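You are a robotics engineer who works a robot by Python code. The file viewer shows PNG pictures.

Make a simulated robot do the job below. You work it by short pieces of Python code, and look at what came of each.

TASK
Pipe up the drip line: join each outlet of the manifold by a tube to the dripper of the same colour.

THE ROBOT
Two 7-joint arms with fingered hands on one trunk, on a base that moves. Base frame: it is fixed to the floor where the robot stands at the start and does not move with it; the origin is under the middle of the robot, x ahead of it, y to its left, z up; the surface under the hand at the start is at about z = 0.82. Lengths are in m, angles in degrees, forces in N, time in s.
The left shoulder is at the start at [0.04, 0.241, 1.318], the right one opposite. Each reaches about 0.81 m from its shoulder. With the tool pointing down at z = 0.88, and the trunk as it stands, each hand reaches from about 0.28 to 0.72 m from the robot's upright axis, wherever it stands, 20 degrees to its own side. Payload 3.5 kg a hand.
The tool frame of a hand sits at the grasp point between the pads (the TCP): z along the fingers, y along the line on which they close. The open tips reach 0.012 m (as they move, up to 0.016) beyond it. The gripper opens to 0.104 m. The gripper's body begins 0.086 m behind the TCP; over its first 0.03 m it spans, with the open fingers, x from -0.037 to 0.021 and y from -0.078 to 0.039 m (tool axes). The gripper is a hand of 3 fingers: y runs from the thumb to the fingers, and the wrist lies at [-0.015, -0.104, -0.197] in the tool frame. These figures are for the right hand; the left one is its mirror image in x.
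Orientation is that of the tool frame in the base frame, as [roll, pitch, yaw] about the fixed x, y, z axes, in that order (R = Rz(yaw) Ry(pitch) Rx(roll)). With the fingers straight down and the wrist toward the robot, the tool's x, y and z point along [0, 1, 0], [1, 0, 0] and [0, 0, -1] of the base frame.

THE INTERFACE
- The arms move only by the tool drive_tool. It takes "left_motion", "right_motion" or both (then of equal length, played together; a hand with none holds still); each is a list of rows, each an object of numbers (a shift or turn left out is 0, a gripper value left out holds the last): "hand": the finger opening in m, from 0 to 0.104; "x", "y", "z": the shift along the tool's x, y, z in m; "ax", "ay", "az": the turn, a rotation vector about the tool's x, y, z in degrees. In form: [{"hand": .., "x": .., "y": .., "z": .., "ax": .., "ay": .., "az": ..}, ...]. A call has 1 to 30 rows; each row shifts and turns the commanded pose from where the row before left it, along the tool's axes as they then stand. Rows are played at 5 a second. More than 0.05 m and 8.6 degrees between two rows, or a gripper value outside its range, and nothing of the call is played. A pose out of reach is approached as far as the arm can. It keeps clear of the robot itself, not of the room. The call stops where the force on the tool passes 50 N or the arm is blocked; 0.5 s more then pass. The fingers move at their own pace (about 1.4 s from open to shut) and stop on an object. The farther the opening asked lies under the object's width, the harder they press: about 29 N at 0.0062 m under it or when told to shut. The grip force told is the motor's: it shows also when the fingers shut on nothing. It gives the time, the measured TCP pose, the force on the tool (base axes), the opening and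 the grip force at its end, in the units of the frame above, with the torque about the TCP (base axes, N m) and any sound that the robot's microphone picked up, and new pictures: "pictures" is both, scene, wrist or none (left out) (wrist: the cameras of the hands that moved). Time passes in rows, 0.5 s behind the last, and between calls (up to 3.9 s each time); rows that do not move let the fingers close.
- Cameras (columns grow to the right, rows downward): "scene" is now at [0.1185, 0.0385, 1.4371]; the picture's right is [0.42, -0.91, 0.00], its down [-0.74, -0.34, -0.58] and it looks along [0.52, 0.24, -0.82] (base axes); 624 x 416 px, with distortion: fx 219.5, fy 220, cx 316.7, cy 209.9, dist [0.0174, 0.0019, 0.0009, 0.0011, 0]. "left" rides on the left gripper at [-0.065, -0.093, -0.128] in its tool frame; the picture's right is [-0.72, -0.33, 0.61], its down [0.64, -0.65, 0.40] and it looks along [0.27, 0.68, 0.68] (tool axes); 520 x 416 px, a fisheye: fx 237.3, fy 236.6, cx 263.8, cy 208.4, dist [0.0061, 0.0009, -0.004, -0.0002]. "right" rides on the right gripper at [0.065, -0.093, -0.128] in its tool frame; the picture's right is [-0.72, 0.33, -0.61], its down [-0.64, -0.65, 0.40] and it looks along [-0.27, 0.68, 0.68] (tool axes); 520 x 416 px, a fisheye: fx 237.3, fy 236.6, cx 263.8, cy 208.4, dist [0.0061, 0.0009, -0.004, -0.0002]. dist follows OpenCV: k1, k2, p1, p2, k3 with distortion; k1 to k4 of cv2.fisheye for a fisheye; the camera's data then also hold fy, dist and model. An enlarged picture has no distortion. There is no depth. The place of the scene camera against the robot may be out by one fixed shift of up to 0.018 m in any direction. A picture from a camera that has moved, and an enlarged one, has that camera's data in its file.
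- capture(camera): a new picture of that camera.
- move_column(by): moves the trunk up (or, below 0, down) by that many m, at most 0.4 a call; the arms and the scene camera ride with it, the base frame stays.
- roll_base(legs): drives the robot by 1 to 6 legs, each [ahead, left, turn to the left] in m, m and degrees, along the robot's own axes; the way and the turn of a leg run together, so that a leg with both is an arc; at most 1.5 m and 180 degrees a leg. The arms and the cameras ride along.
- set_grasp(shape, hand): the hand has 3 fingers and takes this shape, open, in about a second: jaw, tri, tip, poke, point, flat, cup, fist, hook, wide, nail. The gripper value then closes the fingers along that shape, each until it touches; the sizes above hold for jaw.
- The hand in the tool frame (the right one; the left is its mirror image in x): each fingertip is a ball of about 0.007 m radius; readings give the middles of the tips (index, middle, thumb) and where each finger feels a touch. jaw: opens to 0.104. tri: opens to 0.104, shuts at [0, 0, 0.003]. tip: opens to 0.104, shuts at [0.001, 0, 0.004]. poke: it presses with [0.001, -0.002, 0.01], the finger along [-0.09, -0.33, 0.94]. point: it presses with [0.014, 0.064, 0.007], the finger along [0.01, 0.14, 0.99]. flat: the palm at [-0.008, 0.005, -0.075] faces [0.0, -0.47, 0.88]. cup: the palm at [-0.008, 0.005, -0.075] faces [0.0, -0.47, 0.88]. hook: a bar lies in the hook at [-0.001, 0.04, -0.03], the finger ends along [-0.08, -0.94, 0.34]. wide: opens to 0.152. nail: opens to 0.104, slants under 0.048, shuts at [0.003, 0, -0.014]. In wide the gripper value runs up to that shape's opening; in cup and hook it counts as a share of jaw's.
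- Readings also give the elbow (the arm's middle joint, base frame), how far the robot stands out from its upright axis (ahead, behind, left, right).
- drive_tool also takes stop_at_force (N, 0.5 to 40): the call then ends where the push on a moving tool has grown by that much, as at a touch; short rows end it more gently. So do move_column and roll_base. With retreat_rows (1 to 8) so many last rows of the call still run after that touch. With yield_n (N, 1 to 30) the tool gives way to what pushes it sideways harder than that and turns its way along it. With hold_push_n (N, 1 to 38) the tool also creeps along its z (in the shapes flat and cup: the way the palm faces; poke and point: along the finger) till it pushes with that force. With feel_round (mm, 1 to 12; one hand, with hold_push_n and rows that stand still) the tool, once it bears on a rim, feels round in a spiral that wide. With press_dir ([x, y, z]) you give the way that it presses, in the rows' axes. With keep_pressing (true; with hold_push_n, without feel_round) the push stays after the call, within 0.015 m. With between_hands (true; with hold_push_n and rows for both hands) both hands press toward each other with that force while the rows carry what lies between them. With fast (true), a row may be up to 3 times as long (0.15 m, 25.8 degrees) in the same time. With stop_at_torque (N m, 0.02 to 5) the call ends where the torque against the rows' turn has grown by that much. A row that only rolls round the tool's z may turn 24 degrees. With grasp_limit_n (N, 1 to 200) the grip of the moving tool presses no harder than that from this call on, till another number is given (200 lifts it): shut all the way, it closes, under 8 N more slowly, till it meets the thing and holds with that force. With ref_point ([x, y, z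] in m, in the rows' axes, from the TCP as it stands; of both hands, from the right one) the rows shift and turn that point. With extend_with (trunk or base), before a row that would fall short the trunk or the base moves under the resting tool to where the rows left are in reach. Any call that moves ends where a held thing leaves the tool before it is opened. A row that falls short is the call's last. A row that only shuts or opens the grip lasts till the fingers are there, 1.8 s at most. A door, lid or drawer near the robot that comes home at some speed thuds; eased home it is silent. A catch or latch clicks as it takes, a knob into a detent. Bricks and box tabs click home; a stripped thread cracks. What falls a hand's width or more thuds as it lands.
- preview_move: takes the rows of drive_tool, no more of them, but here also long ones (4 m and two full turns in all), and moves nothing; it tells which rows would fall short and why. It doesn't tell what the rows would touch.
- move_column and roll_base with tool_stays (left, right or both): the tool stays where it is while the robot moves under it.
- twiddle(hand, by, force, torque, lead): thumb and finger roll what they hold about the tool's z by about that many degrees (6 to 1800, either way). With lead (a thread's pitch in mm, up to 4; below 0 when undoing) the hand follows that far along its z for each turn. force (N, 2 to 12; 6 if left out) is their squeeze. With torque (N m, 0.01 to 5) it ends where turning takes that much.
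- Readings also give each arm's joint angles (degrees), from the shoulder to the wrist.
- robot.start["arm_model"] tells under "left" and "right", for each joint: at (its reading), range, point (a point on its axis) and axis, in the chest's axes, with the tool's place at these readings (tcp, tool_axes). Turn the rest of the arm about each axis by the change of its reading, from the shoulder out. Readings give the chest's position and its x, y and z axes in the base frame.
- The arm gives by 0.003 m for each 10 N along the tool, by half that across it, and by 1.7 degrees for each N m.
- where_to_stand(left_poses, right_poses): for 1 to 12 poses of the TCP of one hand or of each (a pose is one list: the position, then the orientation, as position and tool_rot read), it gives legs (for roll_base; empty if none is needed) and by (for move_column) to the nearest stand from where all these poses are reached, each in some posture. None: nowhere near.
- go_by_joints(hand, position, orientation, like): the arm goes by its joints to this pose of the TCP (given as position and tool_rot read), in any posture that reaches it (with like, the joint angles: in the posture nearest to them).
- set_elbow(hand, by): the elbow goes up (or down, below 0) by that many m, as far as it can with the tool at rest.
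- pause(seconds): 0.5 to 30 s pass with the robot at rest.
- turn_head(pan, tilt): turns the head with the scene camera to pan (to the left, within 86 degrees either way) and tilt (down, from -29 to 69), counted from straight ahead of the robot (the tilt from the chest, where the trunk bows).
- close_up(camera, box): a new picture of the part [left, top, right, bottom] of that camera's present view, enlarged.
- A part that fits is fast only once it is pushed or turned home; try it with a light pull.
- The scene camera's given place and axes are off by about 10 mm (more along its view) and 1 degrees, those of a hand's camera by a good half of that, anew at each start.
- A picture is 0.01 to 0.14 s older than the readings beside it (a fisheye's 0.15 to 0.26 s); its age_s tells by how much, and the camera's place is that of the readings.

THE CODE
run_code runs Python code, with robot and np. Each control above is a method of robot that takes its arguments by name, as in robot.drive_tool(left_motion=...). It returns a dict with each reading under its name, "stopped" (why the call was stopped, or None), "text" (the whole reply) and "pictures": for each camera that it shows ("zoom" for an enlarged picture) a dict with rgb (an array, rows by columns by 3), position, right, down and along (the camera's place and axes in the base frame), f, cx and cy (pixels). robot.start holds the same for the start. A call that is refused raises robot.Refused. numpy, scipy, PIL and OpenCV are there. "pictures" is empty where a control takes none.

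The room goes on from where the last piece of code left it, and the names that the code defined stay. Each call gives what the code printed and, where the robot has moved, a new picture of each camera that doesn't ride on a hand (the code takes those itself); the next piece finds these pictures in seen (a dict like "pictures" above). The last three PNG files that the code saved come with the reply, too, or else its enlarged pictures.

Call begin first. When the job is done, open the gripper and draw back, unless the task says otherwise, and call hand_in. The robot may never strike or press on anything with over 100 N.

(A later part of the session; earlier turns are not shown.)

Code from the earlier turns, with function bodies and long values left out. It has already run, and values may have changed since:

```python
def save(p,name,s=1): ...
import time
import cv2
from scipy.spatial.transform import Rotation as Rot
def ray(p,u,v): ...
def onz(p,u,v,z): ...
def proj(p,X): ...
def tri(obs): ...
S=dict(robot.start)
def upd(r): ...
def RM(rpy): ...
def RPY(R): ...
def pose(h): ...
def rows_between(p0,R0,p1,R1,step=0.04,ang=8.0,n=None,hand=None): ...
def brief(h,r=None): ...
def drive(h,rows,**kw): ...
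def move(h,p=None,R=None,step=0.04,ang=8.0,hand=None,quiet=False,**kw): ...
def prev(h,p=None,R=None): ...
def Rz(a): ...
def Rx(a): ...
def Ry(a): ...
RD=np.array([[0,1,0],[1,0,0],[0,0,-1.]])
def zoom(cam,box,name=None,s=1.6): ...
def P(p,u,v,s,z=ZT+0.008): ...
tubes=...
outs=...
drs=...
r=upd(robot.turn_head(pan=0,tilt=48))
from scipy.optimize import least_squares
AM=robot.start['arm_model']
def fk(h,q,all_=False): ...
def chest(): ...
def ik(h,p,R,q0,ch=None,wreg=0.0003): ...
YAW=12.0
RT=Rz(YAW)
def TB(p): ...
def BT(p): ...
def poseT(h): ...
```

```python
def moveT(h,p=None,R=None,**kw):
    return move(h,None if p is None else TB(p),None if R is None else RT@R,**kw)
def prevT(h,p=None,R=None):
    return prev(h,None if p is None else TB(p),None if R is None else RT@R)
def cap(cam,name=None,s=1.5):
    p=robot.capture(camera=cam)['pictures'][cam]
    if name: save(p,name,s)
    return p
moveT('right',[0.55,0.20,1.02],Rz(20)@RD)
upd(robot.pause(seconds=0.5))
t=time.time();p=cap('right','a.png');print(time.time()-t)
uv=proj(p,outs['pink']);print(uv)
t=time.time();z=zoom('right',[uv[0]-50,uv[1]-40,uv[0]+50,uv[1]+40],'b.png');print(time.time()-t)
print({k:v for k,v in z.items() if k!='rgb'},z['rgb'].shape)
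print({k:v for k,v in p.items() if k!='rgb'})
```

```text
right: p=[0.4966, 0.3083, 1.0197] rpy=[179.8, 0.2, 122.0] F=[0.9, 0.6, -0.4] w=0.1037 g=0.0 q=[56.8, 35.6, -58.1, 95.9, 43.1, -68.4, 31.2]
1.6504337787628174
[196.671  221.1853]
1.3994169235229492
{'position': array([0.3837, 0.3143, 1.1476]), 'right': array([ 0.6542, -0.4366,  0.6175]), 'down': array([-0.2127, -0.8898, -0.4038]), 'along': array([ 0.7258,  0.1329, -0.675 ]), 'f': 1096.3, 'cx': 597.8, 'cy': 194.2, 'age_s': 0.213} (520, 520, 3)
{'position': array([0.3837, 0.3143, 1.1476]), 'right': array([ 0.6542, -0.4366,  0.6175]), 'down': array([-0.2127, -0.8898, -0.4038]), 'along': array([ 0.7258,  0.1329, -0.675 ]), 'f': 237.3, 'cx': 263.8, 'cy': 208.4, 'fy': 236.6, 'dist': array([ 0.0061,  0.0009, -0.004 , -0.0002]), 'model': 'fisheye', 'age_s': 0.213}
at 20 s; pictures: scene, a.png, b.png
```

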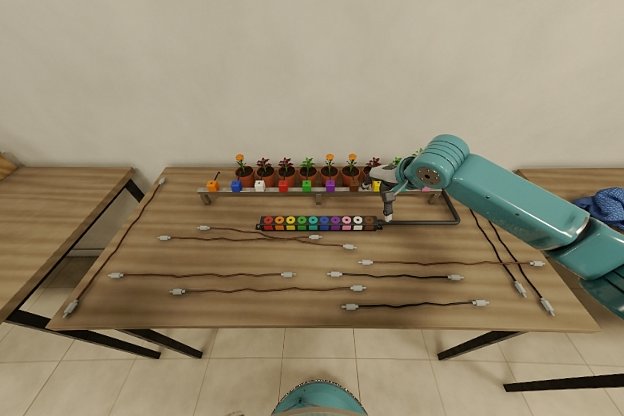

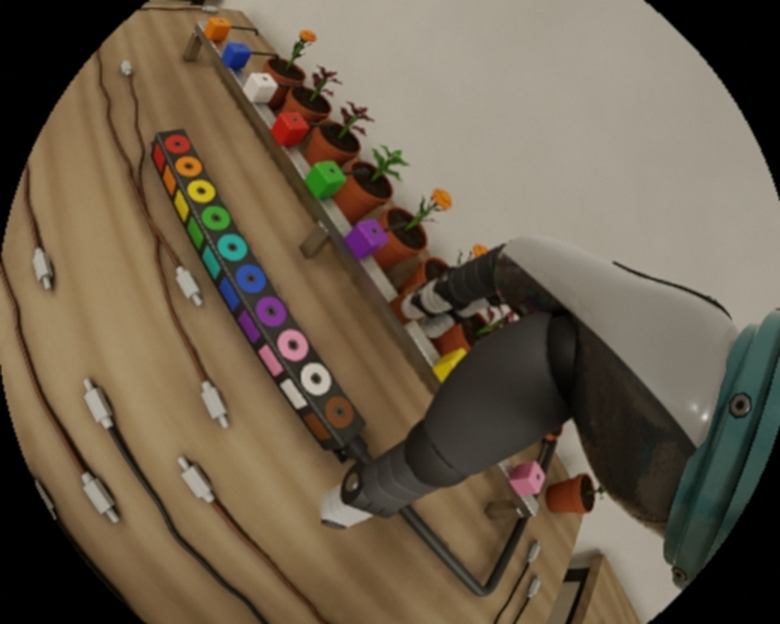

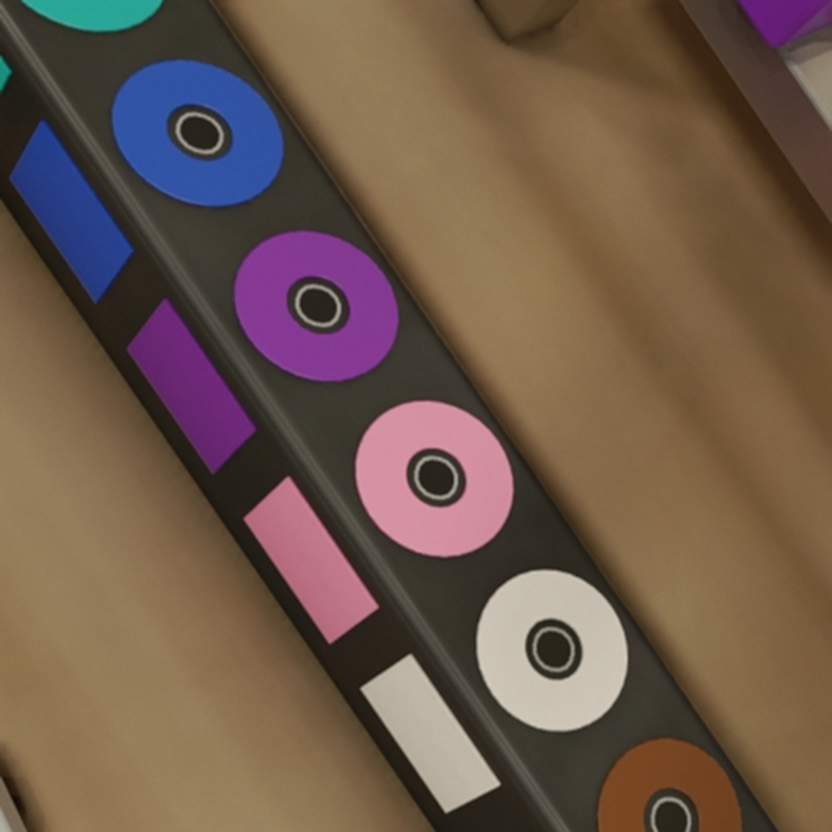

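```python
CAL={c:np.zeros(6) for c in('scene','left','right')}; SH=np.zeros(3)
def camR(p): 
    M=np.array([p['right'],p['down'],p['along']]).T;U,_,Vt=np.linalg.svd(M);return U@Vt
def fix(p,cal=None,sh=None):
    c=(CAL if cal is None else cal)[p['cam']];M=camR(p);M2=M@Rot.from_rotvec(c[:3]).as_matrix()
    q=dict(p);q['position']=np.array(p['position'])+M@c[3:]
    if p['cam']=='scene': q['position']=q['position']+Rz(p['hd'])@(SH if sh is None else sh)
    q['right'],q['down'],q['along']=M2.T;return q
def tag(p,cam):
    p['cam']=cam;C=chest()[1];p['hd']=np.degrees(np.arctan2(C[1,0],C[0,0]))
    if cam!='scene': p['tool']=pose(cam)
    return p
def cap(cam,name=None,s=1.5):
    p=tag(robot.capture(camera=cam)['pictures'][cam],cam)
    if name: save(p,name,s)
    return p
def zoom(cam,box,name=None,s=1.6):
    W=624 if cam=='scene' else 520
    b=[int(round(x)) for x in box]
    dx=max(0,-b[0])-max(0,b[2]-W);dy=max(0,-b[1])-max(0,b[3]-416);b=[b[0]+dx,b[1]+dy,b[2]+dx,b[3]+dy]
    p=tag(robot.close_up(camera=cam,box=b)['pictures']['zoom'],cam)
    if name: save(p,name,s)
    return p
def projN(p,X):
    X=np.asarray(X,float)-p['position'];cx=X@p['right'];cy=X@p['down'];cz=X@p['along'];fy=p.get('fy',p['f'])
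    if p.get('model')=='fisheye':
        r=np.maximum(np.hypot(cx,cy),1e-9);th=np.arctan2(r,cz);k=p['dist']
        td=th*(1+k[0]*th**2+k[1]*th**4+k[2]*th**6+k[3]*th**8);x,y=cx/r*td,cy/r*td
    else:
        cz=np.maximum(cz,1e-6);x,y=cx/cz,cy/cz
        if p.get('model')=='radial':
            k1,k2,p1,p2,k3=p['dist'];r2=x*x+y*y;s=1+k1*r2+k2*r2**2+k3*r2**3
            x,y=x*s+2*p1*x*y+p2*(r2+2*x*x),y*s+p1*(r2+2*y*y)+2*p2*x*y
    return np.stack([p['f']*x+p['cx'],fy*y+p['cy']],-1)
def ortho(p,cT,hx,hy,res):
    # view from above in the table frame: up = +X_T, left = +Y_T
    nx=int(round(hx/res));ny=int(round(hy/res))
    gx=cT[0]-np.arange(-nx,nx+1)*res;gy=cT[1]-np.arange(-ny,ny+1)*res
    G=np.stack(list(np.meshgrid(gx,gy,indexing='ij'))+[np.full((len(gx),len(gy)),cT[2])],-1)
    uv=projN(fix(p),G@RT.T).astype(np.float32)
    return cv2.remap(p['rgb'],uv[...,0],uv[...,1],cv2.INTER_CUBIC),G,uv
def findhole(p,cT,rmax,search=0.012,res=0.0004):
    im,G,uv=ortho(p,cT,search+rmax,search+rmax,res);I=im.astype(np.float32)
    n=int(rmax/res);yy,xx=np.mgrid[-n:n+1,-n:n+1];rr=np.hypot(xx,yy)
    disc=(rr<=n).astype(np.float32);N=disc.sum()
    m=cv2.filter2D(I,-1,disc/N);tot=(cv2.filter2D(I*I,-1,disc/N)-m*m).sum(-1)
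    bt=0
    for r0 in np.arange(0,n,1.5):
        w=((rr>=r0)&(rr<r0+1.5)&(rr<=n)).astype(np.float32)
        if w.sum()==0: continue
        mr=cv2.filter2D(I,-1,w/w.sum());bt=bt+w.sum()/N*((mr-m)**2).sum(-1)
    sc=bt/(tot+30);sc[:n]=0;sc[-n:]=0;sc[:,:n]=0;sc[:,-n:]=0
    i,j=np.unravel_index(np.argmax(sc),sc.shape)
    if min(i,j)<=n or max(i,j)>=sc.shape[0]-n-1: return None
    di=0.5*(sc[i-1,j]-sc[i+1,j])/(sc[i-1,j]-2*sc[i,j]+sc[i+1,j]);dj=0.5*(sc[i,j-1]-sc[i,j+1])/(sc[i,j-1]-2*sc[i,j]+sc[i,j+1])
    X=G[i,j]-np.array([di*res,dj*res,0]);u=projN(fix(p),RT@X)
    H,W=p['rgb'].shape[:2]
    if not(15<u[0]<W-15 and 15<u[1]<H-15): return None
    return u,float(sc[i,j]),X
LM={('o',k):BT(v) for k,v in outs.items()};LM.update({('d',k):BT(v) for k,v in drs.items()})
OBS=[]
def zoom_at(cam,base,X,half=45,name=None,s=1.6):
    uv=proj(fix(base),X);hy=half*(2/3 if cam=='scene' else 1)
    return zoom(cam,[uv[0]-half,uv[1]-hy,uv[0]+half,uv[1]+hy],name,s)
def collect(cam,keys,half=55,search=0.012,thr=0.7):
    base=cap(cam);got=[]
    for key in keys:
        uv=proj(fix(base),TB(LM[key]));W=base['rgb'].shape[1]
        if not(10<uv[0]<W-10 and 10<uv[1]<406): continue
        if cam!='scene' and np.hypot(uv[0]-264,uv[1]-208)>230: continue
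        if key in got: continue
        try: z=zoom_at(cam,base,TB(LM[key]),half)
        except robot.Refused as e: print(e); continue
        for k2,X in LM.items():
            if k2 in got: continue
            u=proj(fix(z),TB(X));H,W=z['rgb'].shape[:2]
            if not(20<u[0]<W-20 and 20<u[1]<H-20): continue
            f=findhole(z,X,0.012 if k2[0]=='o' else 0.008,search)
            if f and f[1]>thr:
                got.append(k2);OBS.append(({k:v for k,v in z.items() if k!='rgb'},k2,f[0],f[1]))
                if VERB: print(k2,round(f[1],2),(f[2]-X)[:2]*1000)
    print(cam,'found',len(got));return base
VERB=True
KEYS=[('o','white'),('o','blue'),('o','yellow'),('d','purple'),('d','red'),('d','yellow'),('d','pink'),('d','blue')]
collect('right',KEYS)
collect('scene',KEYS,half=52)
```

```text
('o', 'purple') 0.92 [ -9.5896 -10.901 ]
('o', 'pink') 0.95 [-9.99   -9.9008]
('o', 'white') 0.94 [-9.4196 -9.0888]
('o', 'brown') 0.88 [-10.0173  -8.3705]
('o', 'blue') 0.92 [ -9.3379 -11.6469]
right found 5
('o', 'teal') 0.92 [ -0.3152 -10.3935]
('o', 'blue') 0.9 [ -0.3085 -10.7997]
('o', 'purple') 0.87 [ -0.376  -11.0718]
('o', 'pink') 0.91 [ -0.5719 -11.0757]
('o', 'white') 0.94 [  0.1296 -11.2235]
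('o', 'brown') 0.82 [ -0.3651 -11.562 ]
('o', 'red') 0.87 [ -0.1981 -10.5821]
('o', 'orange') 0.9 [ -0.7779 -10.6057]
('o', 'yellow') 0.93 [ -0.3869 -10.6693]
('o', 'green') 0.84 [ -0.2439 -10.5625]
scene found 10
at 20 s; pictures: 044_zoom.png, 045_zoom.png, 046_zoom.png
```

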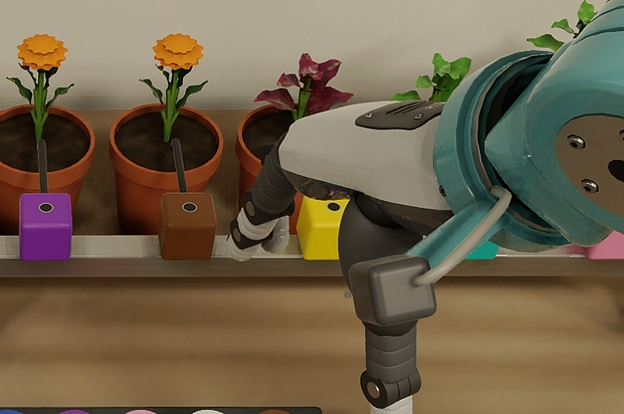

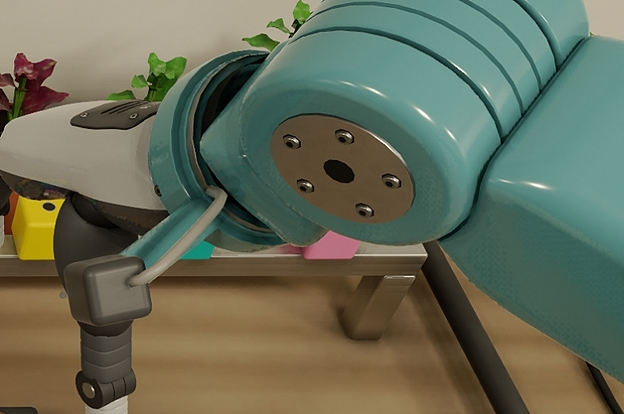

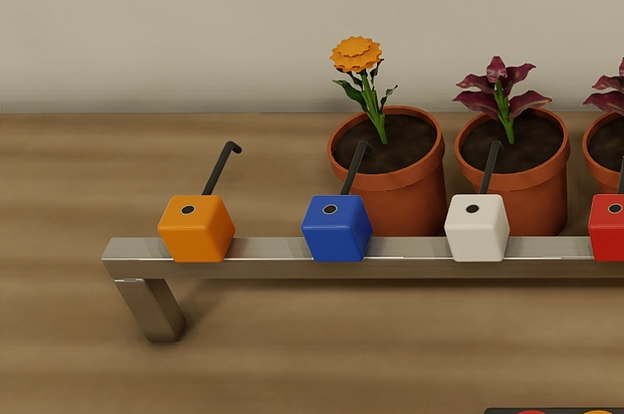

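```python
OBS.clear()
for k in LM: LM[k]=LM[k]+np.array([-0.005,-0.011,0])
collect('right',KEYS,search=0.016)
collect('scene',KEYS,half=52,search=0.016)
cap('right','a.png')
```

```text
('o', 'purple') 0.91 [-4.5506  0.0374]
('o', 'pink') 0.93 [-4.9366  1.0369]
('o', 'white') 0.95 [-4.3699  1.8021]
('o', 'brown') 0.82 [-4.9882  2.454 ]
('o', 'green') 0.86 [-4.1917 -2.4894]
('o', 'teal') 0.94 [-4.2995 -1.2129]
('o', 'blue') 0.93 [-4.3915 -0.7235]
('o', 'red') 0.91 [-3.7216 -5.4658]
('o', 'orange') 0.94 [-4.4165 -4.4565]
('o', 'yellow') 0.94 [-4.202  -3.5302]
('d', 'white') 0.97 [-10.3229 -11.2931]
('d', 'green') 0.93 [-8.3607 -7.5828]
('d', 'purple') 0.93 [-10.2973  -3.7054]
('d', 'blue') 0.9 [-10.6067 -14.3804]
('d', 'red') 0.92 [-10.5538  -8.475 ]
('d', 'pink') 0.97 [-11.8517   8.4435]
right found 16
('o', 'teal') 0.86 [4.6791 0.622 ]
('o', 'blue') 0.84 [4.6893 0.1152]
('o', 'purple') 0.84 [ 4.5837 -0.0708]
('o', 'pink') 0.92 [ 4.3635 -0.0909]
('o', 'white') 0.92 [ 5.0788 -0.3457]
('o', 'brown') 0.71 [ 4.6283 -0.6591]
('o', 'red') 0.9 [4.6632 0.2741]
('o', 'orange') 0.92 [4.0814 0.2773]
('o', 'yellow') 0.92 [4.4521 0.1789]
('o', 'green') 0.82 [4.6331 0.2614]
('d', 'red') 0.86 [ 4.0998 -2.1759]
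('d', 'green') 0.86 [ 6.6398 -4.145 ]
('d', 'purple') 0.86 [ 5.0282 -3.4463]
('d', 'brown') 0.79 [ 5.5008 -2.8989]
('d', 'orange') 0.92 [ 3.5161 -1.461 ]
('d', 'blue') 0.87 [ 3.5021 -1.743 ]
('d', 'white') 0.96 [ 4.1042 -1.6788]
scene found 17
at 20 s; pictures: a.png
```

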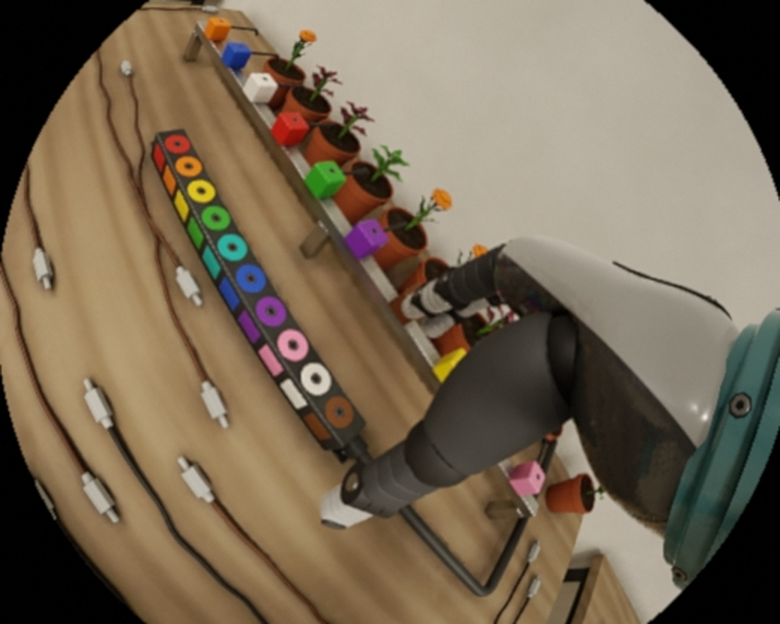

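```python
def Rins(h,psi,th):
    c,s=np.cos(np.radians(th)),np.sin(np.radians(th));hd=np.array([np.cos(np.radians(psi)),np.sin(np.radians(psi)),0]);Z=np.array([0,0,1.])
    z=c*hd-s*Z;x=(s*hd+c*Z)*(1 if h=='right' else -1);return np.array([x,np.cross(z,x),z]).T
def Rpick(h,phi,th):
    c,s=np.cos(np.radians(th)),np.sin(np.radians(th));hd=np.array([np.cos(np.radians(phi)),np.sin(np.radians(phi)),0]);Z=np.array([0,0,1.])
    z=s*hd-c*Z;x=-(c*hd+s*Z)*(1 if h=='right' else -1);return np.array([x,np.cross(z,x),z]).T
def best_ik(h,pT,RT_,ch=None,n=6,seed=0):
    rng=np.random.default_rng(seed);rg=np.array(AM[h]['range']);out=[]
    for i in range(n):
        q0=np.array(S[h+'_joint angles']) if i==0 else rg[:,0]+(0.2+0.6*rng.random(7))*(rg[:,1]-rg[:,0])
        q,e,a=ik(h,TB(pT),RT@RT_,q0,ch)
        if e<0.002 and a<1:
            c,C=ch or chest();el=BT(c+C@fk(h,q,True)[2][3])
            out.append((float(np.min(np.minimum(q-rg[:,0],rg[:,1]-q))),q.round(0),el.round(2)))
    return out
c,C=chest()
for dz in(0,-0.12):
  for X,nm in(([0.62,0.29,0.876],'outlet'),([0.74,0.30,0.94],'dripper')):
    for psi in(-30,0,30,60,90):
        o=best_ik('right',X,Rins('right',psi,35),(c+[0,0,dz],C),n=3)
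        print(dz,nm,psi,o[:1])
for phi in(-150,-120,-90,-60,0,30,60,90,180):
    print('pick',phi,best_ik('right',[0.42,0.1,0.83],Rpick('right',phi,35),n=4)[:2])
```

```text
0 outlet -30 []
0 outlet 0 []
0 outlet 30 [(19.194939229423756, array([ 31.,  -4., -40.,  53., -49., -46., 148.]), array([0.2 , 0.15, 1.06]))]
0 outlet 60 [(22.830315840810517, array([ 27.,  -0., -19.,  57.,  11., -17.,  63.]), array([0.19, 0.12, 1.05]))]
0 outlet 90 []
0 dripper -30 []
0 dripper 0 []
0 dripper 30 []
0 dripper 60 []
0 dripper 90 []
-0.12 outlet -30 []
-0.12 outlet 0 [(7.522446327166053, array([ 43., -15., -42.,  53., -47., -86., 153.]), array([0.24, 0.21, 0.99]))]
-0.12 outlet 30 [(27.15810312316296, array([ 34.,   4., -44.,  81., -30., -66., 130.]), array([0.21, 0.11, 0.95]))]
-0.12 outlet 60 [(35.94621915166327, array([ 31.,  13., -33.,  84.,   6., -41.,  88.]), array([0.2 , 0.06, 0.95]))]
-0.12 outlet 90 [(42.82369065837659, array([ 46.,  20., -41.,  62.,  79., -36.,  22.]), array([0.25, 0.03, 1.  ]))]
-0.12 dripper -30 []
-0.12 dripper 0 []
-0.12 dripper 30 [(16.573937277322017, array([ 59.,  -6., -42.,  44., -21., -53., 130.]), array([0.3 , 0.17, 1.05]))]
-0.12 dripper 60 [(28.616809042448423, array([ 60.,   6., -43.,  46.,  25., -30.,  82.]), array([0.3 , 0.1 , 1.05]))]
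-0.12 dripper 90 []
pick -150 [(6.41558230662406, array([  50.,   12.,  -78.,   56.,   25., -109.,   95.]), array([0.26, 0.08, 1.12])), (4.64515730444532, array([  34.,    2.,  -37.,   56.,  159.,  109., -107.]), array([0.21, 0.12, 1.07]))]
pick -120 [(10.966683605363613, array([  41.,   22.,  -76.,   79.,    4., -104.,   76.]), array([0.22, 0.03, 1.1 ])), (1.00000029646381, array([  28.,   15.,  -53.,   79.,  163.,  102., -119.]), array([0.18, 0.05, 1.06]))]
pick -90 [(26.391621823363522, array([ 36.,  33., -79.,  96.,  -7., -89.,  61.]), array([ 0.19, -0.03,  1.1 ])), (1.0000008313826925, array([  24.,   29.,  -61.,   96.,  163.,   86., -131.]), array([ 0.15, -0.01,  1.07]))]
pick -60 [(39.394625626317676, array([ 30.,  46., -77., 105., -15., -62.,  44.]), array([ 0.15, -0.08,  1.12])), (39.39482954681806, array([ 24.,  44., -68., 105., -16., -61.,  39.]), array([ 0.13, -0.08,  1.1 ]))]
pick 0 [(50.96753754014236, array([  18.,   55.,  -53.,   93.,   92.,  -21., -102.]), array([ 0.11, -0.12,  1.14])), (40.575844182093945, array([  56.,   59., -106.,   93.,   25.,    5.,  -16.]), array([ 0.18, -0.13,  1.21]))]
pick 30 [(22.737454098044992, array([  40.,   53.,  -73.,   75.,  128.,  -46., -149.]), array([ 0.17, -0.11,  1.16])), (28.37283310104155, array([  68.,   51., -119.,   75.,  -12.,   37.,    7.]), array([ 0.22, -0.11,  1.22]))]
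pick 60 [(3.813049705928023, array([  43.,   37.,  -59.,   50.,  110.,  -83., -168.]), array([ 0.22, -0.05,  1.14])), (27.076579120337243, array([  68.,   37., -120.,   50.,  -22.,   68.,   -3.]), array([ 0.26, -0.05,  1.2 ]))]
pick 90 []
pick 180 [(9.349866835869571, array([  59.,   -4.,  -84.,   11.,   48., -100.,  101.]), array([0.29, 0.16, 1.15])), (9.165891006369804, array([ 54.,  -8., -13.,  11., 155., 102., -86.]), array([0.29, 0.16, 1.15]))]
at 20 s; pictures: none, as the robot has not moved
```

```python
VERB=False
moveT('right',[0.50,0.15,1.13],Rz(20)@RD)
r=upd(robot.move_column(by=-0.10));print(r['text'])
```

```text
right: p=[0.459, 0.2505, 1.1291] rpy=[-179.9, 0.2, 121.9] F=[0.6, -0.8, -0.9] w=0.1037 g=0.1 q=[63.7, 48.5, -50.8, 113.1, 57.0, -81.1, 33.2]
t: 23.1
left_position: [-0.1387, 1.129, 1.1508]
left_tool_rot: [179.9, 0.1, 161.8]
left_wrist_force: [-0.5, 0.3, -0.5]
left_wrist_torque: [0.0, -0.01, -0.01]
left_gripper_width: 0.1036
left_grasp_force: 0.1
left_shape: jaw
left_fingertips: [[-0.0055, 0.0583, 0.0029], [0.0113, 0.0585, 0.0046], [-0.0001, -0.0584, 0.0017]]
left_joint angles: [-13.4, 65.4, 103.5, 82.0, 29.7, -112.5, -13.2]
left_elbow: [-0.1589, 0.8669, 1.1239]
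right_position: [0.4573, 0.2514, 1.0309]
right_tool_rot: [179.9, -0.4, 121.9]
right_wrist_force: [-0.7, -0.5, -1.2]
right_wrist_torque: [-0.02, -0.02, -0.01]
right_gripper_width: 0.1037
right_grasp_force: 0.2
right_shape: jaw
right_fingertips: [[0.0053, 0.0579, 0.0031], [-0.0111, 0.0589, 0.0047], [0.0, -0.0593, 0.0018]]
right_joint angles: [57.9, 45.6, -38.7, 118.6, 53.8, -88.6, 31.6]
right_elbow: [0.2669, -0.0362, 1.0949]
trunk travel left (down, up): [-0.315, 0.44]
robot x, y, heading: [-0.0718, 0.3461, 12.4]
stands out: [0.578, 0.24, 0.856, 0.519]
chest position: [-0.0324, 0.3541, 1.2206]
chest axes: [[0.9717, 0.206, -0.1157], [-0.2074, 0.9783, 0.0], [0.1132, 0.024, 0.9933]]
head pan, tilt: [-0.1, 48.0]
at 23 s; pictures: scene
```

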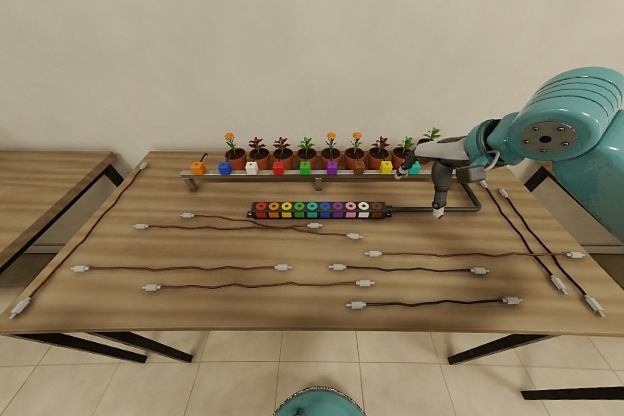

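```python
KEYS=[('o','white'),('o','blue'),('o','yellow'),('d','purple'),('d','red'),('d','yellow'),('d','pink'),('d','blue'),('d','orange'),('d','teal')]
collect('scene',KEYS,half=52,search=0.016)
for i,(p,R) in enumerate([([0.60,0.0,1.02],RD),([0.57,0.25,1.0],Rins('right',60,50)),([0.58,0.30,0.98],Rins('right',25,30))]):
    t=prevT('right',p,R)['text'];print(t.split('\n')[0])
    if not t.startswith('every'): continue
    moveT('right',p,R);upd(robot.pause(seconds=0.5))
    b=collect('right',KEYS,search=0.016);save(b,'abc'[i]+'.png',1.3)
```

```text
scene found 18
every row is in reach
right: p=[0.5867, 0.1258, 1.0187] rpy=[-179.6, 0.0, 102.5] F=[-0.2, 0.9, -0.6] w=0.1037 g=0.0 q=[61.6, 47.6, -35.4, 88.9, 50.1, -80.5, 22.0]
right found 11
every row is in reach
right: p=[0.5069, 0.3627, 1.0007] rpy=[179.9, -40.0, 71.6] F=[0.3, 0.3, -0.6] w=0.1037 g=0.0 q=[42.3, 23.5, -35.7, 113.7, 14.5, -81.6, 88.2]
right found 12
every row is in reach
right: p=[0.505, 0.4132, 0.9806] rpy=[-179.4, -60.0, 36.6] F=[1.3, -0.6, 0.4] w=0.1037 g=0.1 q=[34.3, 4.2, -47.4, 103.7, -34.7, -86.0, 128.3]
right found 8
at 30 s; pictures: scene, a.png, b.png, c.png
```

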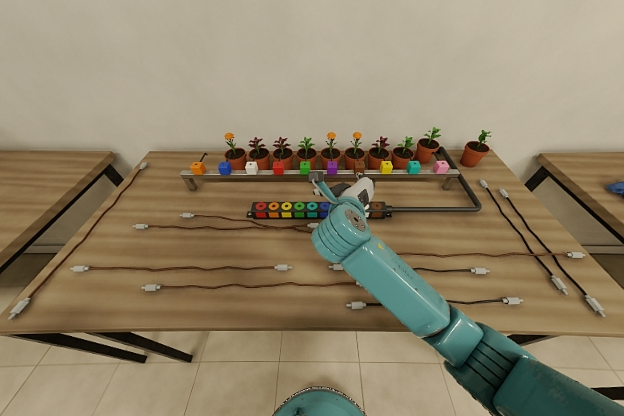

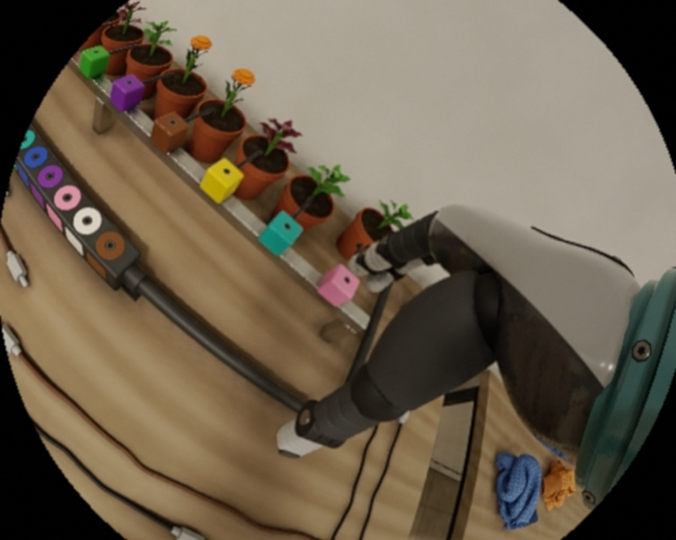

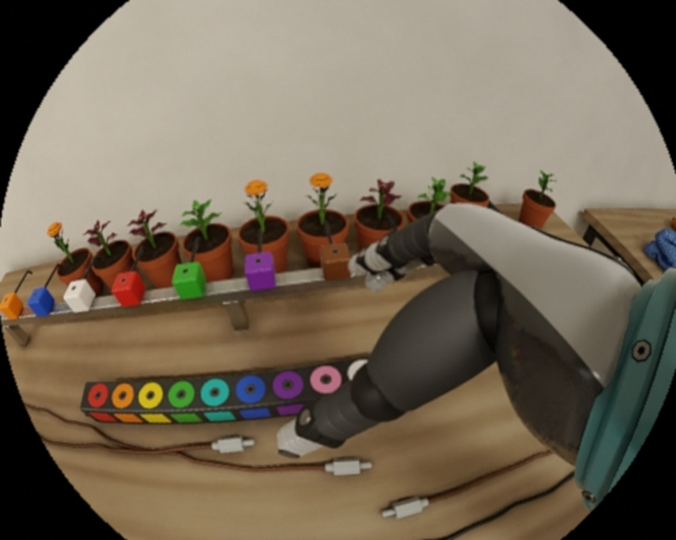

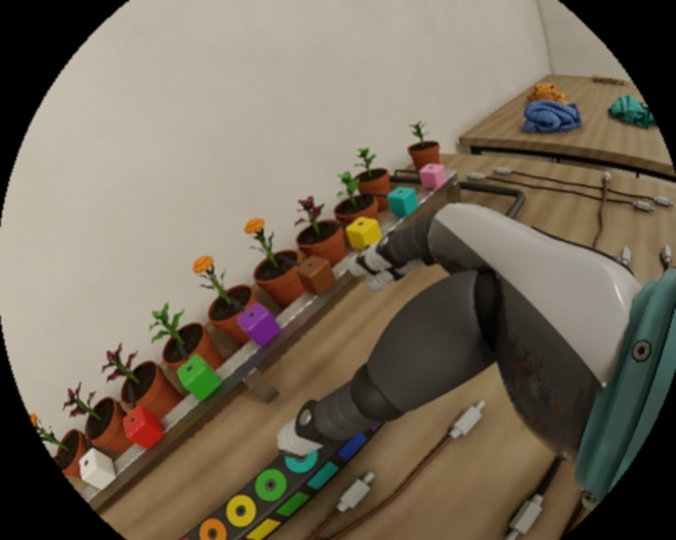

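```python
for i,(p,R) in enumerate([([0.62,0.25,1.04],Rz(35)@RD),([0.56,0.22,1.04],Rpick('right',-70,25)),([0.60,0.22,1.06],Ry(-35)@RD)]):
    t=prevT('right',p,R)['text'];print(t.split('\n')[0])
    if not t.startswith('every'): continue
    moveT('right',p,R);upd(robot.pause(seconds=0.5))
    b=collect('right',KEYS,search=0.016);save(b,'abc'[i]+'.png',1.0)
def bundle(show=True):
    global SH
    keys=list(LM);cams=['scene','left','right']
    x0=np.r_[np.concatenate([CAL[c] for c in cams]),SH,np.concatenate([LM[k] for k in keys])]
    def un(x): return {c:x[6*i:6*i+6] for i,c in enumerate(cams)},x[18:21],{k:x[21+3*i:24+3*i] for i,k in enumerate(keys)}
    D=[np.array([(u[0]-p['cx'])/p['f'],(u[1]-p['cy'])/p.get('fy',p['f']),1]) for p,k,u,s in OBS]
    D=np.array([d/np.linalg.norm(d) for d in D]);M=np.array([camR(o[0]) for o in OBS]);O=np.array([o[0]['position'] for o in OBS])
    ci=np.array([cams.index(o[0]['cam']) for o in OBS]);ki=np.array([keys.index(o[1]) for o in OBS]);HD=np.array([Rz(o[0]['hd']) for o in OBS])
    def res(x):
        c=x[:18].reshape(3,6);L=x[21:].reshape(-1,3)@RT.T
        dR=Rot.from_rotvec(c[:,:3]).as_matrix()
        d=np.einsum('nij,njk,nk->ni',M,dR[ci],D);o=O+np.einsum('nij,nj->ni',M,c[ci,3:])+(ci==0)[:,None]*(HD@x[18:21])
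        return np.cross(L[ki]-o,d)
    def f(x):
        c=x[:18].reshape(3,6);L=x[21:].reshape(-1,3)
        zo=L[:10,2];zd=L[10:,2]
        return np.r_[res(x).ravel()/0.0005,c[:,:3].ravel()/0.015,c[:,3:].ravel()/0.008,x[18:21]/0.01,(zo-zo.mean())/0.0001,(zd-zd.mean())/0.0001,(x[21:]-x0[21:])/0.05]
    s=least_squares(f,x0,loss='soft_l1')
    cal,SH,lm=un(s.x);CAL.update(cal);LM.update(lm);e=np.linalg.norm(res(s.x),axis=1)
    if show:
        for i,c in enumerate(cams): print(c,np.degrees(CAL[c][:3]),CAL[c][3:]*1000,'n',(ci==i).sum(),'rms mm',np.sqrt(np.mean(e[ci==i]**2))*1000 if (ci==i).any() else None)
        print('SH',SH*1000,'worst',np.sort(e)[-6:]*1000)
        for k in keys: print(k,LM[k],(ki==keys.index(k)).sum())
    return e
e=bundle()
```

```text
every row is in reach
right: p=[0.5549, 0.3728, 1.0386] rpy=[179.7, 0.1, 137.0] F=[0.6, -0.7, -0.8] w=0.1037 g=0.0 q=[79.4, 24.8, -57.7, 78.4, 62.0, -73.4, 9.9]
right found 16
every row is in reach
right: p=[0.5026, 0.3303, 1.0402] rpy=[-179.9, 25.1, 121.8] F=[-0.3, -0.7, 0.1] w=0.1037 g=0.0 q=[83.0, 27.2, -71.5, 104.2, 37.4, -96.1, 37.3]
right found 17
every row is in reach
right: p=[0.5396, 0.3426, 1.0599] rpy=[144.9, 0.4, 102.3] F=[0.5, 0.1, 0.3] w=0.1037 g=0.1 q=[66.8, 36.0, -65.6, 115.9, 2.9, -78.1, 69.4]
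right found 11
scene [-0.973  -0.3374  0.4423] [ 0.566  -2.4632  6.1051] n 35 rms mm 0.1450762753821172
left [0. 0. 0.] [ 0.  0. -0.] n 0 rms mm None
right [0.1841 0.2399 0.2735] [-0.295  -4.2152  2.215 ] n 91 rms mm 0.6294857539840838
SH [12.1282 -0.8708 -3.337 ] worst [1.2296 1.2556 1.2997 1.3311 1.39   1.4766]
('o', 'red') [0.619  0.5196 0.8619] 6
('o', 'orange') [0.6186 0.4817 0.8619] 7
('o', 'yellow') [0.6183 0.4438 0.8619] 7
('o', 'green') [0.6179 0.4059 0.8619] 7
('o', 'teal') [0.6174 0.3681 0.8619] 7
('o', 'blue') [0.617  0.3303 0.8619] 8
('o', 'purple') [0.6167 0.2925 0.8619] 8
('o', 'pink') [0.6163 0.2546 0.8619] 8
('o', 'white') [0.616  0.2168 0.8619] 7
('o', 'brown') [0.6157 0.179  0.8619] 7
('d', 'orange') [0.7355 0.7248 0.9266] 2
('d', 'blue') [0.7349 0.6411 0.9266] 5
('d', 'white') [0.734  0.5575 0.9266] 7
('d', 'red') [0.733  0.4737 0.9266] 9
('d', 'green') [0.7321 0.39   0.9266] 9
('d', 'purple') [0.7313 0.3063 0.9266] 9
('d', 'brown') [0.7303 0.2229 0.9266] 6
('d', 'yellow') [0.7296 0.1394 0.9265] 5
('d', 'teal') [0.7293 0.0556 0.9266] 1
('d', 'pink') [ 0.7296 -0.03    0.9266] 1
at 38 s; pictures: scene, a.png, b.png, c.png
```

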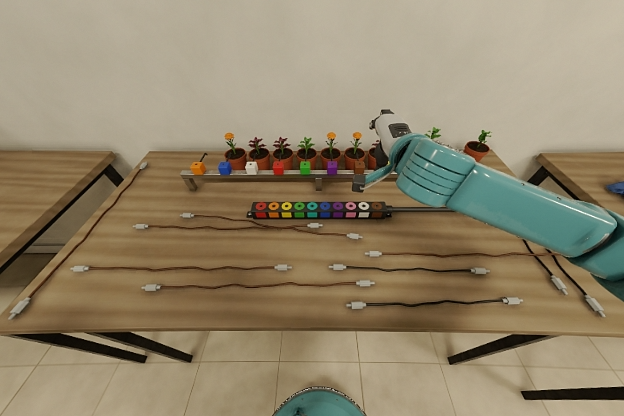

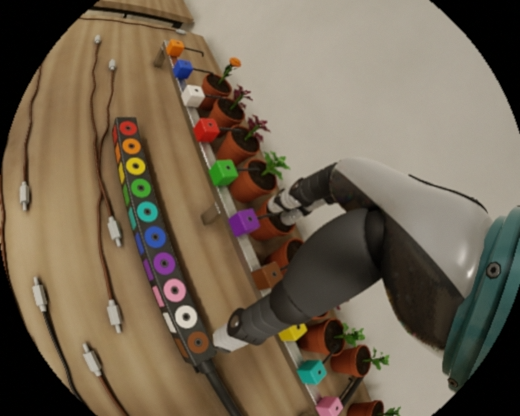

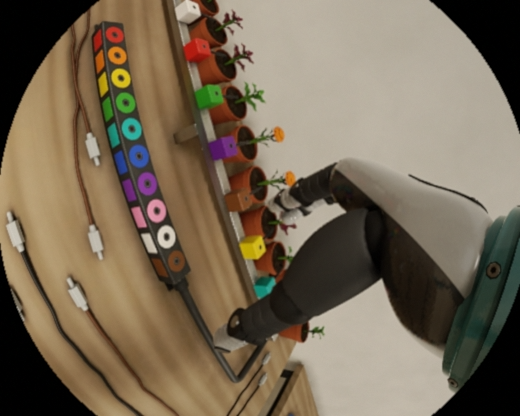

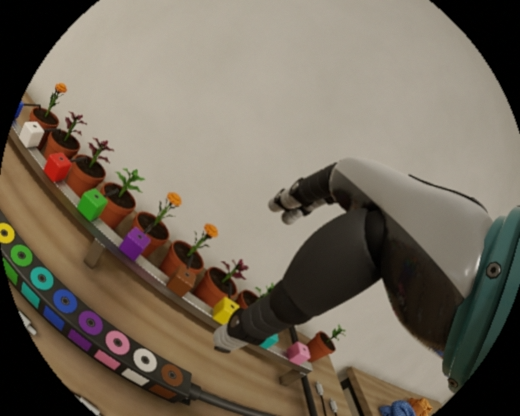

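```python
def rob():
    c,C=chest();return BT(c),np.degrees(np.arctan2(C[1,0],C[0,0]))-YAW
def park(h,quiet=False):
    c,hd=rob();s=1 if h=='left' else -1
    p=c+Rz(hd)@np.array([0.36,0.42*s,0]);p[2]=1.10
    return moveT(h,p,Rz(hd+10*s)@RD,quiet=quiet)
park('right')
MY=np.diag([1,-1,1.]);MX=np.diag([-1,1,1.])
def mir(p,R): return np.array([p[0],0.70-p[1],p[2]]),MY@R@MX
print(prevT('left',[0.40,0.80,1.12],RD)['text'])
moveT('left',[0.40,0.80,1.12],RD)
KL=[('o','orange'),('o','teal'),('o','pink'),('d','green'),('d','brown'),('d','white'),('d','orange'),('d','teal'),('d','pink')]
for i,(p,R) in enumerate([([0.60,0.0,1.02],RD),([0.57,0.25,1.0],Rins('right',60,50)),([0.58,0.30,0.99],Rins('right',30,40)),([0.62,0.25,1.04],Rz(35)@RD),([0.56,0.22,1.04],Rpick('right',-70,25)),([0.60,0.22,1.06],Ry(-35)@RD)]):
    p,R=mir(p,R)
    t=prevT('left',p,R)['text'];print(t.split('\n')[0])
    if not t.startswith('every'): continue
    moveT('left',p,R);upd(robot.pause(seconds=0.5))
    b=collect('left',KL,search=0.012);save(b,'abcabc'[i]+'.png',1.0)
e=bundle()
```

```text
right: p=[0.4077, 0.018, 1.0999] rpy=[179.8, -0.4, 91.7] F=[0.2, 0.3, 0.9] w=0.1037 g=0.0 q=[66.4, 98.8, -45.5, 128.7, 77.1, -71.0, 45.5]
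every row is in reach
left fingertips at the last pose, as now bent (base frame): [[0.282, 0.871, 1.115], [0.279, 0.888, 1.114], [0.166, 0.853, 1.117]]
left: p=[0.2226, 0.8648, 1.1181] rpy=[-179.6, -0.1, 102.0] F=[-0.9, 0.2, 0.7] w=0.1038 g=0.1 q=[-36.1, 81.3, 68.3, 121.2, 82.6, -81.3, 23.4]
every row is in reach
left: p=[0.4436, 0.811, 1.0218] rpy=[179.7, 0.0, 102.0] F=[-0.2, 0.9, -0.6] w=0.1038 g=0.0 q=[-55.4, 127.7, 48.1, 89.7, 81.5, -41.0, 43.6]
left found 10
every row is in reach
left: p=[0.4636, 0.5564, 1.0] rpy=[-179.7, 39.9, 132.2] F=[0.8, -0.1, -0.4] w=0.1038 g=0.0 q=[-66.6, 146.1, 53.7, 113.8, 30.0, -52.9, 155.9]
left found 12
left hand would fall short: row 1, 2, 3, 4 (row 1: joint 1, 2 at its end (1 is at the shoulder); short by 0.011 m and 7.0 degrees; another posture of the arm reaches the last pose; with extend_with the robot looks for a place from which the rows are in reach)
left hand would fall short: row 8, 9, 10 (row 8: joint 1, 2 at its end (1 is at the shoulder); short by 0.008 m and 8.0 degrees; another posture of the arm reaches the last pose; with extend_with the robot looks for a place from which the rows are in reach)
left hand would fall short: row 7, 8, 9, 10, 11 (row 7: joint 1, 2 at its end (1 is at the shoulder); short by 0.001 m and 4.0 degrees; another posture of the arm reaches the last pose; with extend_with the robot looks for a place from which the rows are in reach)
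every row is in reach
left: p=[0.4854, 0.5964, 1.0605] rpy=[145.0, 0.3, 101.9] F=[0.1, -0.3, 0.8] w=0.1038 g=0.0 q=[-66.1, 146.7, 58.6, 116.3, 15.7, -71.9, 112.0]
left found 12
scene [-0.9047 -0.4017  0.5289] [ 0.83   -2.3968  5.7266] n 35 rms mm 0.22807255071691312
left [ 0.2563 -0.2424  0.0409] [ 5.3217 -1.6141 11.8967] n 34 rms mm 0.46867956638838076
right [0.2237 0.2895 0.3549] [-0.4773 -3.9169  1.8004] n 91 rms mm 0.6744120845947208
SH [11.0702 -1.2806 -3.1544] worst [1.334  1.4192 1.4449 1.4939 1.5328 1.5643]
('o', 'red') [0.6192 0.52   0.8622] 8
('o', 'orange') [0.6187 0.482  0.8622] 9
('o', 'yellow') [0.6182 0.444  0.8622] 10
('o', 'green') [0.6178 0.4061 0.8622] 10
('o', 'teal') [0.6172 0.3682 0.8622] 10
('o', 'blue') [0.6168 0.3304 0.8622] 9
('o', 'purple') [0.6164 0.2925 0.8622] 9
('o', 'pink') [0.616  0.2546 0.8622] 9
('o', 'white') [0.6156 0.2169 0.8622] 8
('o', 'brown') [0.6152 0.1791 0.8622] 8
('d', 'orange') [0.7371 0.7263 0.927 ] 4
('d', 'blue') [0.7357 0.642  0.927 ] 6
('d', 'white') [0.7345 0.5578 0.927 ] 9
('d', 'red') [0.7332 0.4738 0.927 ] 11
('d', 'green') [0.7322 0.3899 0.927 ] 12
('d', 'purple') [0.7311 0.3062 0.927 ] 11
('d', 'brown') [0.73   0.2229 0.927 ] 8
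('d', 'yellow') [0.7291 0.1394 0.927 ] 7
('d', 'teal') [0.7284 0.0558 0.927 ] 1
('d', 'pink') [ 0.7287 -0.0298  0.927 ] 1
at 51 s; pictures: scene, a.png, b.png, c.png
```

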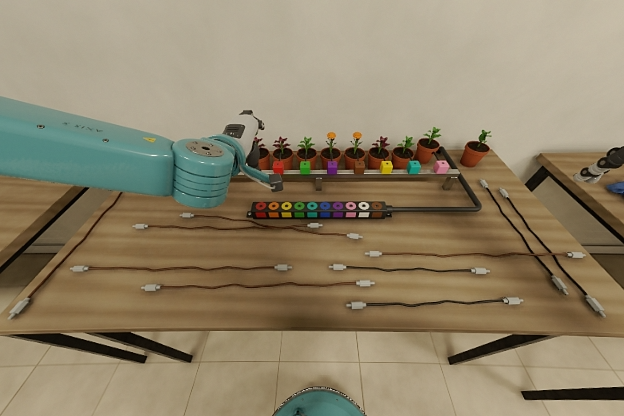

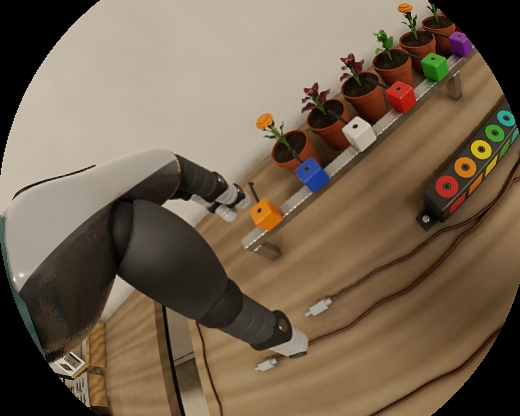

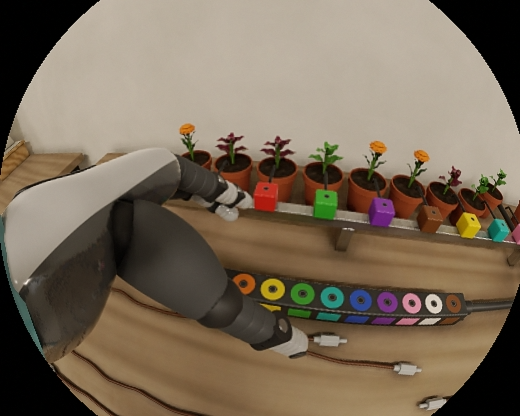

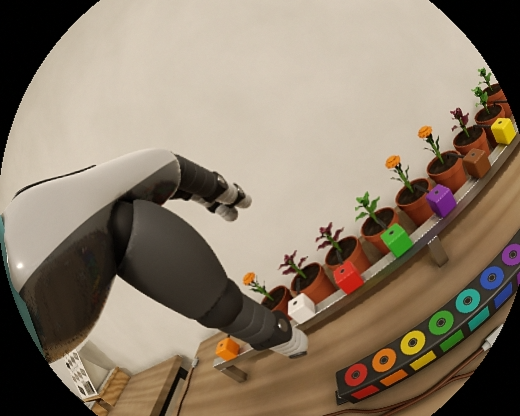

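```python
moveT('left',[0.42,0.85,1.15],Rz(10)@RD)
pT=np.array([0.42,0.85,1.15]);R=Rz(10)@RD
q,e_,a_=ik('left',TB(pT),RT@R,np.array([60,80,-50,120,70,-75,45.]));print(q,e_,a_)
q0=np.array(S['left_joint angles']);c,C=chest()
for t in np.linspace(0,1,6):
    P_,R_,pts,_=fk('left',q0+(q-q0)*t,True);print(BT(c+C@P_),BT(c+C@pts[3]))
try:
    r=upd(robot.go_by_joints(hand='left',position=list(TB(pT)),orientation=list(RPY(RT@R)),like=[float(x) for x in q]));brief('left',r)
except robot.Refused as ex: print(ex)
```

```text
left: p=[0.2345, 0.9173, 1.1503] rpy=[180.0, -0.2, 111.7] F=[0.3, -0.7, -0.8] w=0.1038 g=0.1 q=[-11.2, 84.8, 47.9, 110.1, 79.2, -86.5, 24.5]
[ 70.8593  96.4916 -40.9661 109.9671  85.0502 -77.3618  25.5891] 7.564456421689848e-08 3.513262237546661e-05
[0.4217 0.8475 1.1485] [0.0799 0.8949 1.2052]
[0.432  0.8332 1.1517] [0.0883 0.8946 1.2157]
[0.4362 0.8276 1.1551] [0.0897 0.8943 1.2275]
[0.4349 0.8301 1.1571] [0.0843 0.8941 1.2377]
[0.429  0.8387 1.1559] [0.0734 0.8942 1.2436]
[0.42 0.85 1.15] [0.0591 0.8944 1.2432]
left: p=[0.2347, 0.9194, 1.1488] rpy=[-180.0, 0.1, 112.1] F=[0.6, 0.3, -0.8] w=0.1038 g=0.0 q=[-60.2, 85.2, 88.5, 110.9, 80.0, -78.3, 26.0]
at 57 s; pictures: scene
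```

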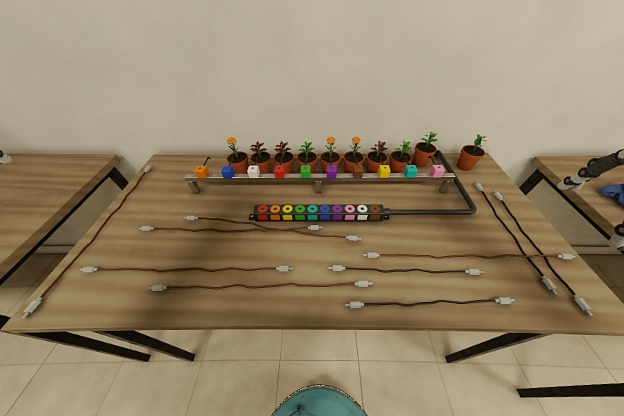

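```python
pT=np.array([0.48,0.62,1.06]);R=Rz(-10)@RD
q,e_,a_=ik('left',TB(pT),RT@R,np.array([58,45,-40,118,54,-88,32.]));print(q,e_,a_)
q0=np.array(S['left_joint angles']);c,C=chest()
for t in np.linspace(0,1,6):
    P_,R_,pts,_=fk('left',q0+(q-q0)*t,True);print(BT(c+C@P_),BT(c+C@pts[3]))
try:
    r=upd(robot.go_by_joints(hand='left',position=list(TB(pT)),orientation=list(RPY(RT@R)),like=[float(x) for x in q]));brief('left',r);print(r['text'][:300])
except robot.Refused as ex: print(ex)
```

```text
[ 52.9162  56.2118 -33.8266 123.0561  55.6181 -88.3078  37.5644] 1.2233842003431232e-06 0.00025967426942637454
[0.4213 0.8512 1.1504] [0.0612 0.8977 1.2417]
[0.4026 0.8633 1.1126] [0.0464 0.896  1.2105]
[0.4049 0.8388 1.071 ] [0.0547 0.8892 1.17  ]
[0.4277 0.78   1.0436] [0.0892 0.8768 1.135 ]
[0.4578 0.7003 1.0411] [0.1442 0.8588 1.1203]
[0.48 0.62 1.06] [0.2069 0.8364 1.1356]
left: p=[0.3414, 0.7062, 1.0597] rpy=[-179.8, -0.1, 92.2] F=[0.2, -0.2, -0.2] w=0.1038 g=0.0 q=[52.1, 55.6, -33.3, 122.5, 54.9, -88.5, 37.0]
t: 60.4
left_position: [0.3414, 0.7062, 1.0597]
left_tool_rot: [-179.8, -0.1, 92.2]
left_wrist_force: [0.2, -0.2, -0.2]
left_wrist_torque: [0.01, 0.03, -0.02]
left_gripper_width: 0.1038
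left_grasp_force: 0.0
left_shape: jaw
left_fingertips: [[-0.0055, 0.0583, 0.0029], [0.0113, 0.0585, 0.0046], [-0.0
at 60 s; pictures: scene
```

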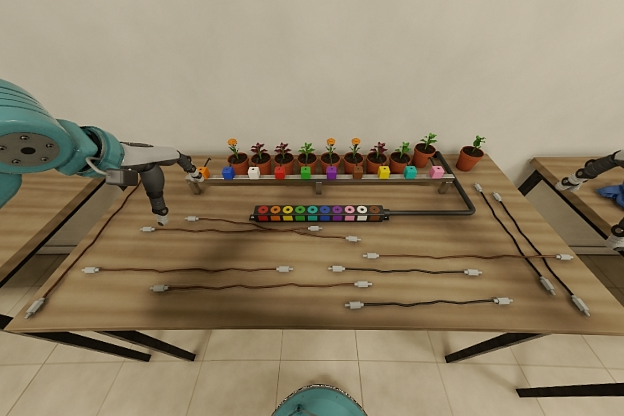

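```python
for i,(p,R) in enumerate([([0.58,0.30,0.99],Rins('right',30,40)),([0.62,0.25,1.04],Rz(35)@RD),([0.56,0.22,1.04],Rpick('right',-70,25)),([0.60,0.12,1.02],RD)]):
    p,R=mir(p,R)
    t=prevT('left',p,R)['text'];print(t.split('\n')[0])
    if not t.startswith('every'): continue
    moveT('left',p,R);upd(robot.pause(seconds=0.5))
    b=collect('left',KL,search=0.008)
moveT('left',[0.45,0.66,1.06],Rz(-10)@RD)
collect('scene',KEYS,half=52,search=0.008)
e=bundle()
save(b,'a.png',1.0)
```

```text
every row is in reach
left: p=[0.4831, 0.5115, 0.9906] rpy=[-179.8, 50.1, 161.8] F=[1.2, 0.2, 0.2] w=0.1038 g=0.0 q=[39.0, 5.3, -48.1, 102.6, -23.4, -91.0, 119.9]
left found 10
every row is in reach
left: p=[0.5108, 0.5689, 1.0398] rpy=[179.6, -0.1, 66.9] F=[-0.4, -0.1, 0.3] w=0.1038 g=0.1 q=[76.3, 22.9, -54.0, 78.2, 58.6, -74.9, 9.0]
left found 18
every row is in reach
left: p=[0.4474, 0.5861, 1.0411] rpy=[180.0, -25.1, 82.5] F=[0.0, 0.0, 0.5] w=0.1038 g=0.2 q=[79.4, 25.0, -67.0, 103.8, 33.9, -98.9, 34.8]
left found 18
every row is in reach
left: p=[0.4677, 0.6926, 1.0195] rpy=[-179.9, 0.1, 101.8] F=[-0.1, 0.5, -0.7] w=0.1038 g=0.0 q=[70.3, 38.6, -51.9, 94.5, 44.7, -83.8, 41.7]
left found 16
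left: p=[0.3039, 0.737, 1.0602] rpy=[-180.0, -0.3, 92.0] F=[-0.4, 0.6, -0.2] w=0.1038 g=0.0 q=[57.2, 72.4, -37.0, 127.9, 66.8, -79.6, 38.4]
scene found 20
scene [-0.9265 -0.3749  0.3962] [ 0.9194 -2.2611  5.9996] n 55 rms mm 0.19206411726321213
left [ 0.1064 -0.0648 -0.0599] [ 4.8654 -1.2393 12.854 ] n 96 rms mm 0.8441568297990092
right [0.2192 0.2057 0.2328] [-0.0743 -3.6855  2.3432] n 91 rms mm 0.6898157417255667
SH [11.1802 -1.4218 -3.3642] worst [1.4325 1.4881 1.5834 1.6312 1.8495 1.8737]
('o', 'red') [0.6186 0.5192 0.8618] 12
('o', 'orange') [0.6182 0.4813 0.8618] 13
('o', 'yellow') [0.6179 0.4434 0.8618] 14
('o', 'green') [0.6175 0.4055 0.8618] 14
('o', 'teal') [0.6171 0.3677 0.8618] 14
('o', 'blue') [0.6166 0.3298 0.8618] 13
('o', 'purple') [0.6163 0.2919 0.8618] 14
('o', 'pink') [0.616  0.2541 0.8618] 14
('o', 'white') [0.6157 0.2162 0.8618] 13
('o', 'brown') [0.6153 0.1784 0.8618] 12
('d', 'orange') [0.7353 0.7251 0.9263] 7
('d', 'blue') [0.7346 0.6411 0.9262] 11
('d', 'white') [0.7338 0.5573 0.9263] 13
('d', 'red') [0.7328 0.4735 0.9263] 15
('d', 'green') [0.732  0.3897 0.9263] 17
('d', 'purple') [0.7312 0.306  0.9263] 15
('d', 'brown') [0.7303 0.2224 0.9263] 13
('d', 'yellow') [0.7297 0.1389 0.9263] 11
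('d', 'teal') [0.7294 0.0549 0.9263] 4
('d', 'pink') [ 0.7294 -0.0298  0.9263] 3
at 73 s; pictures: scene, a.png
```

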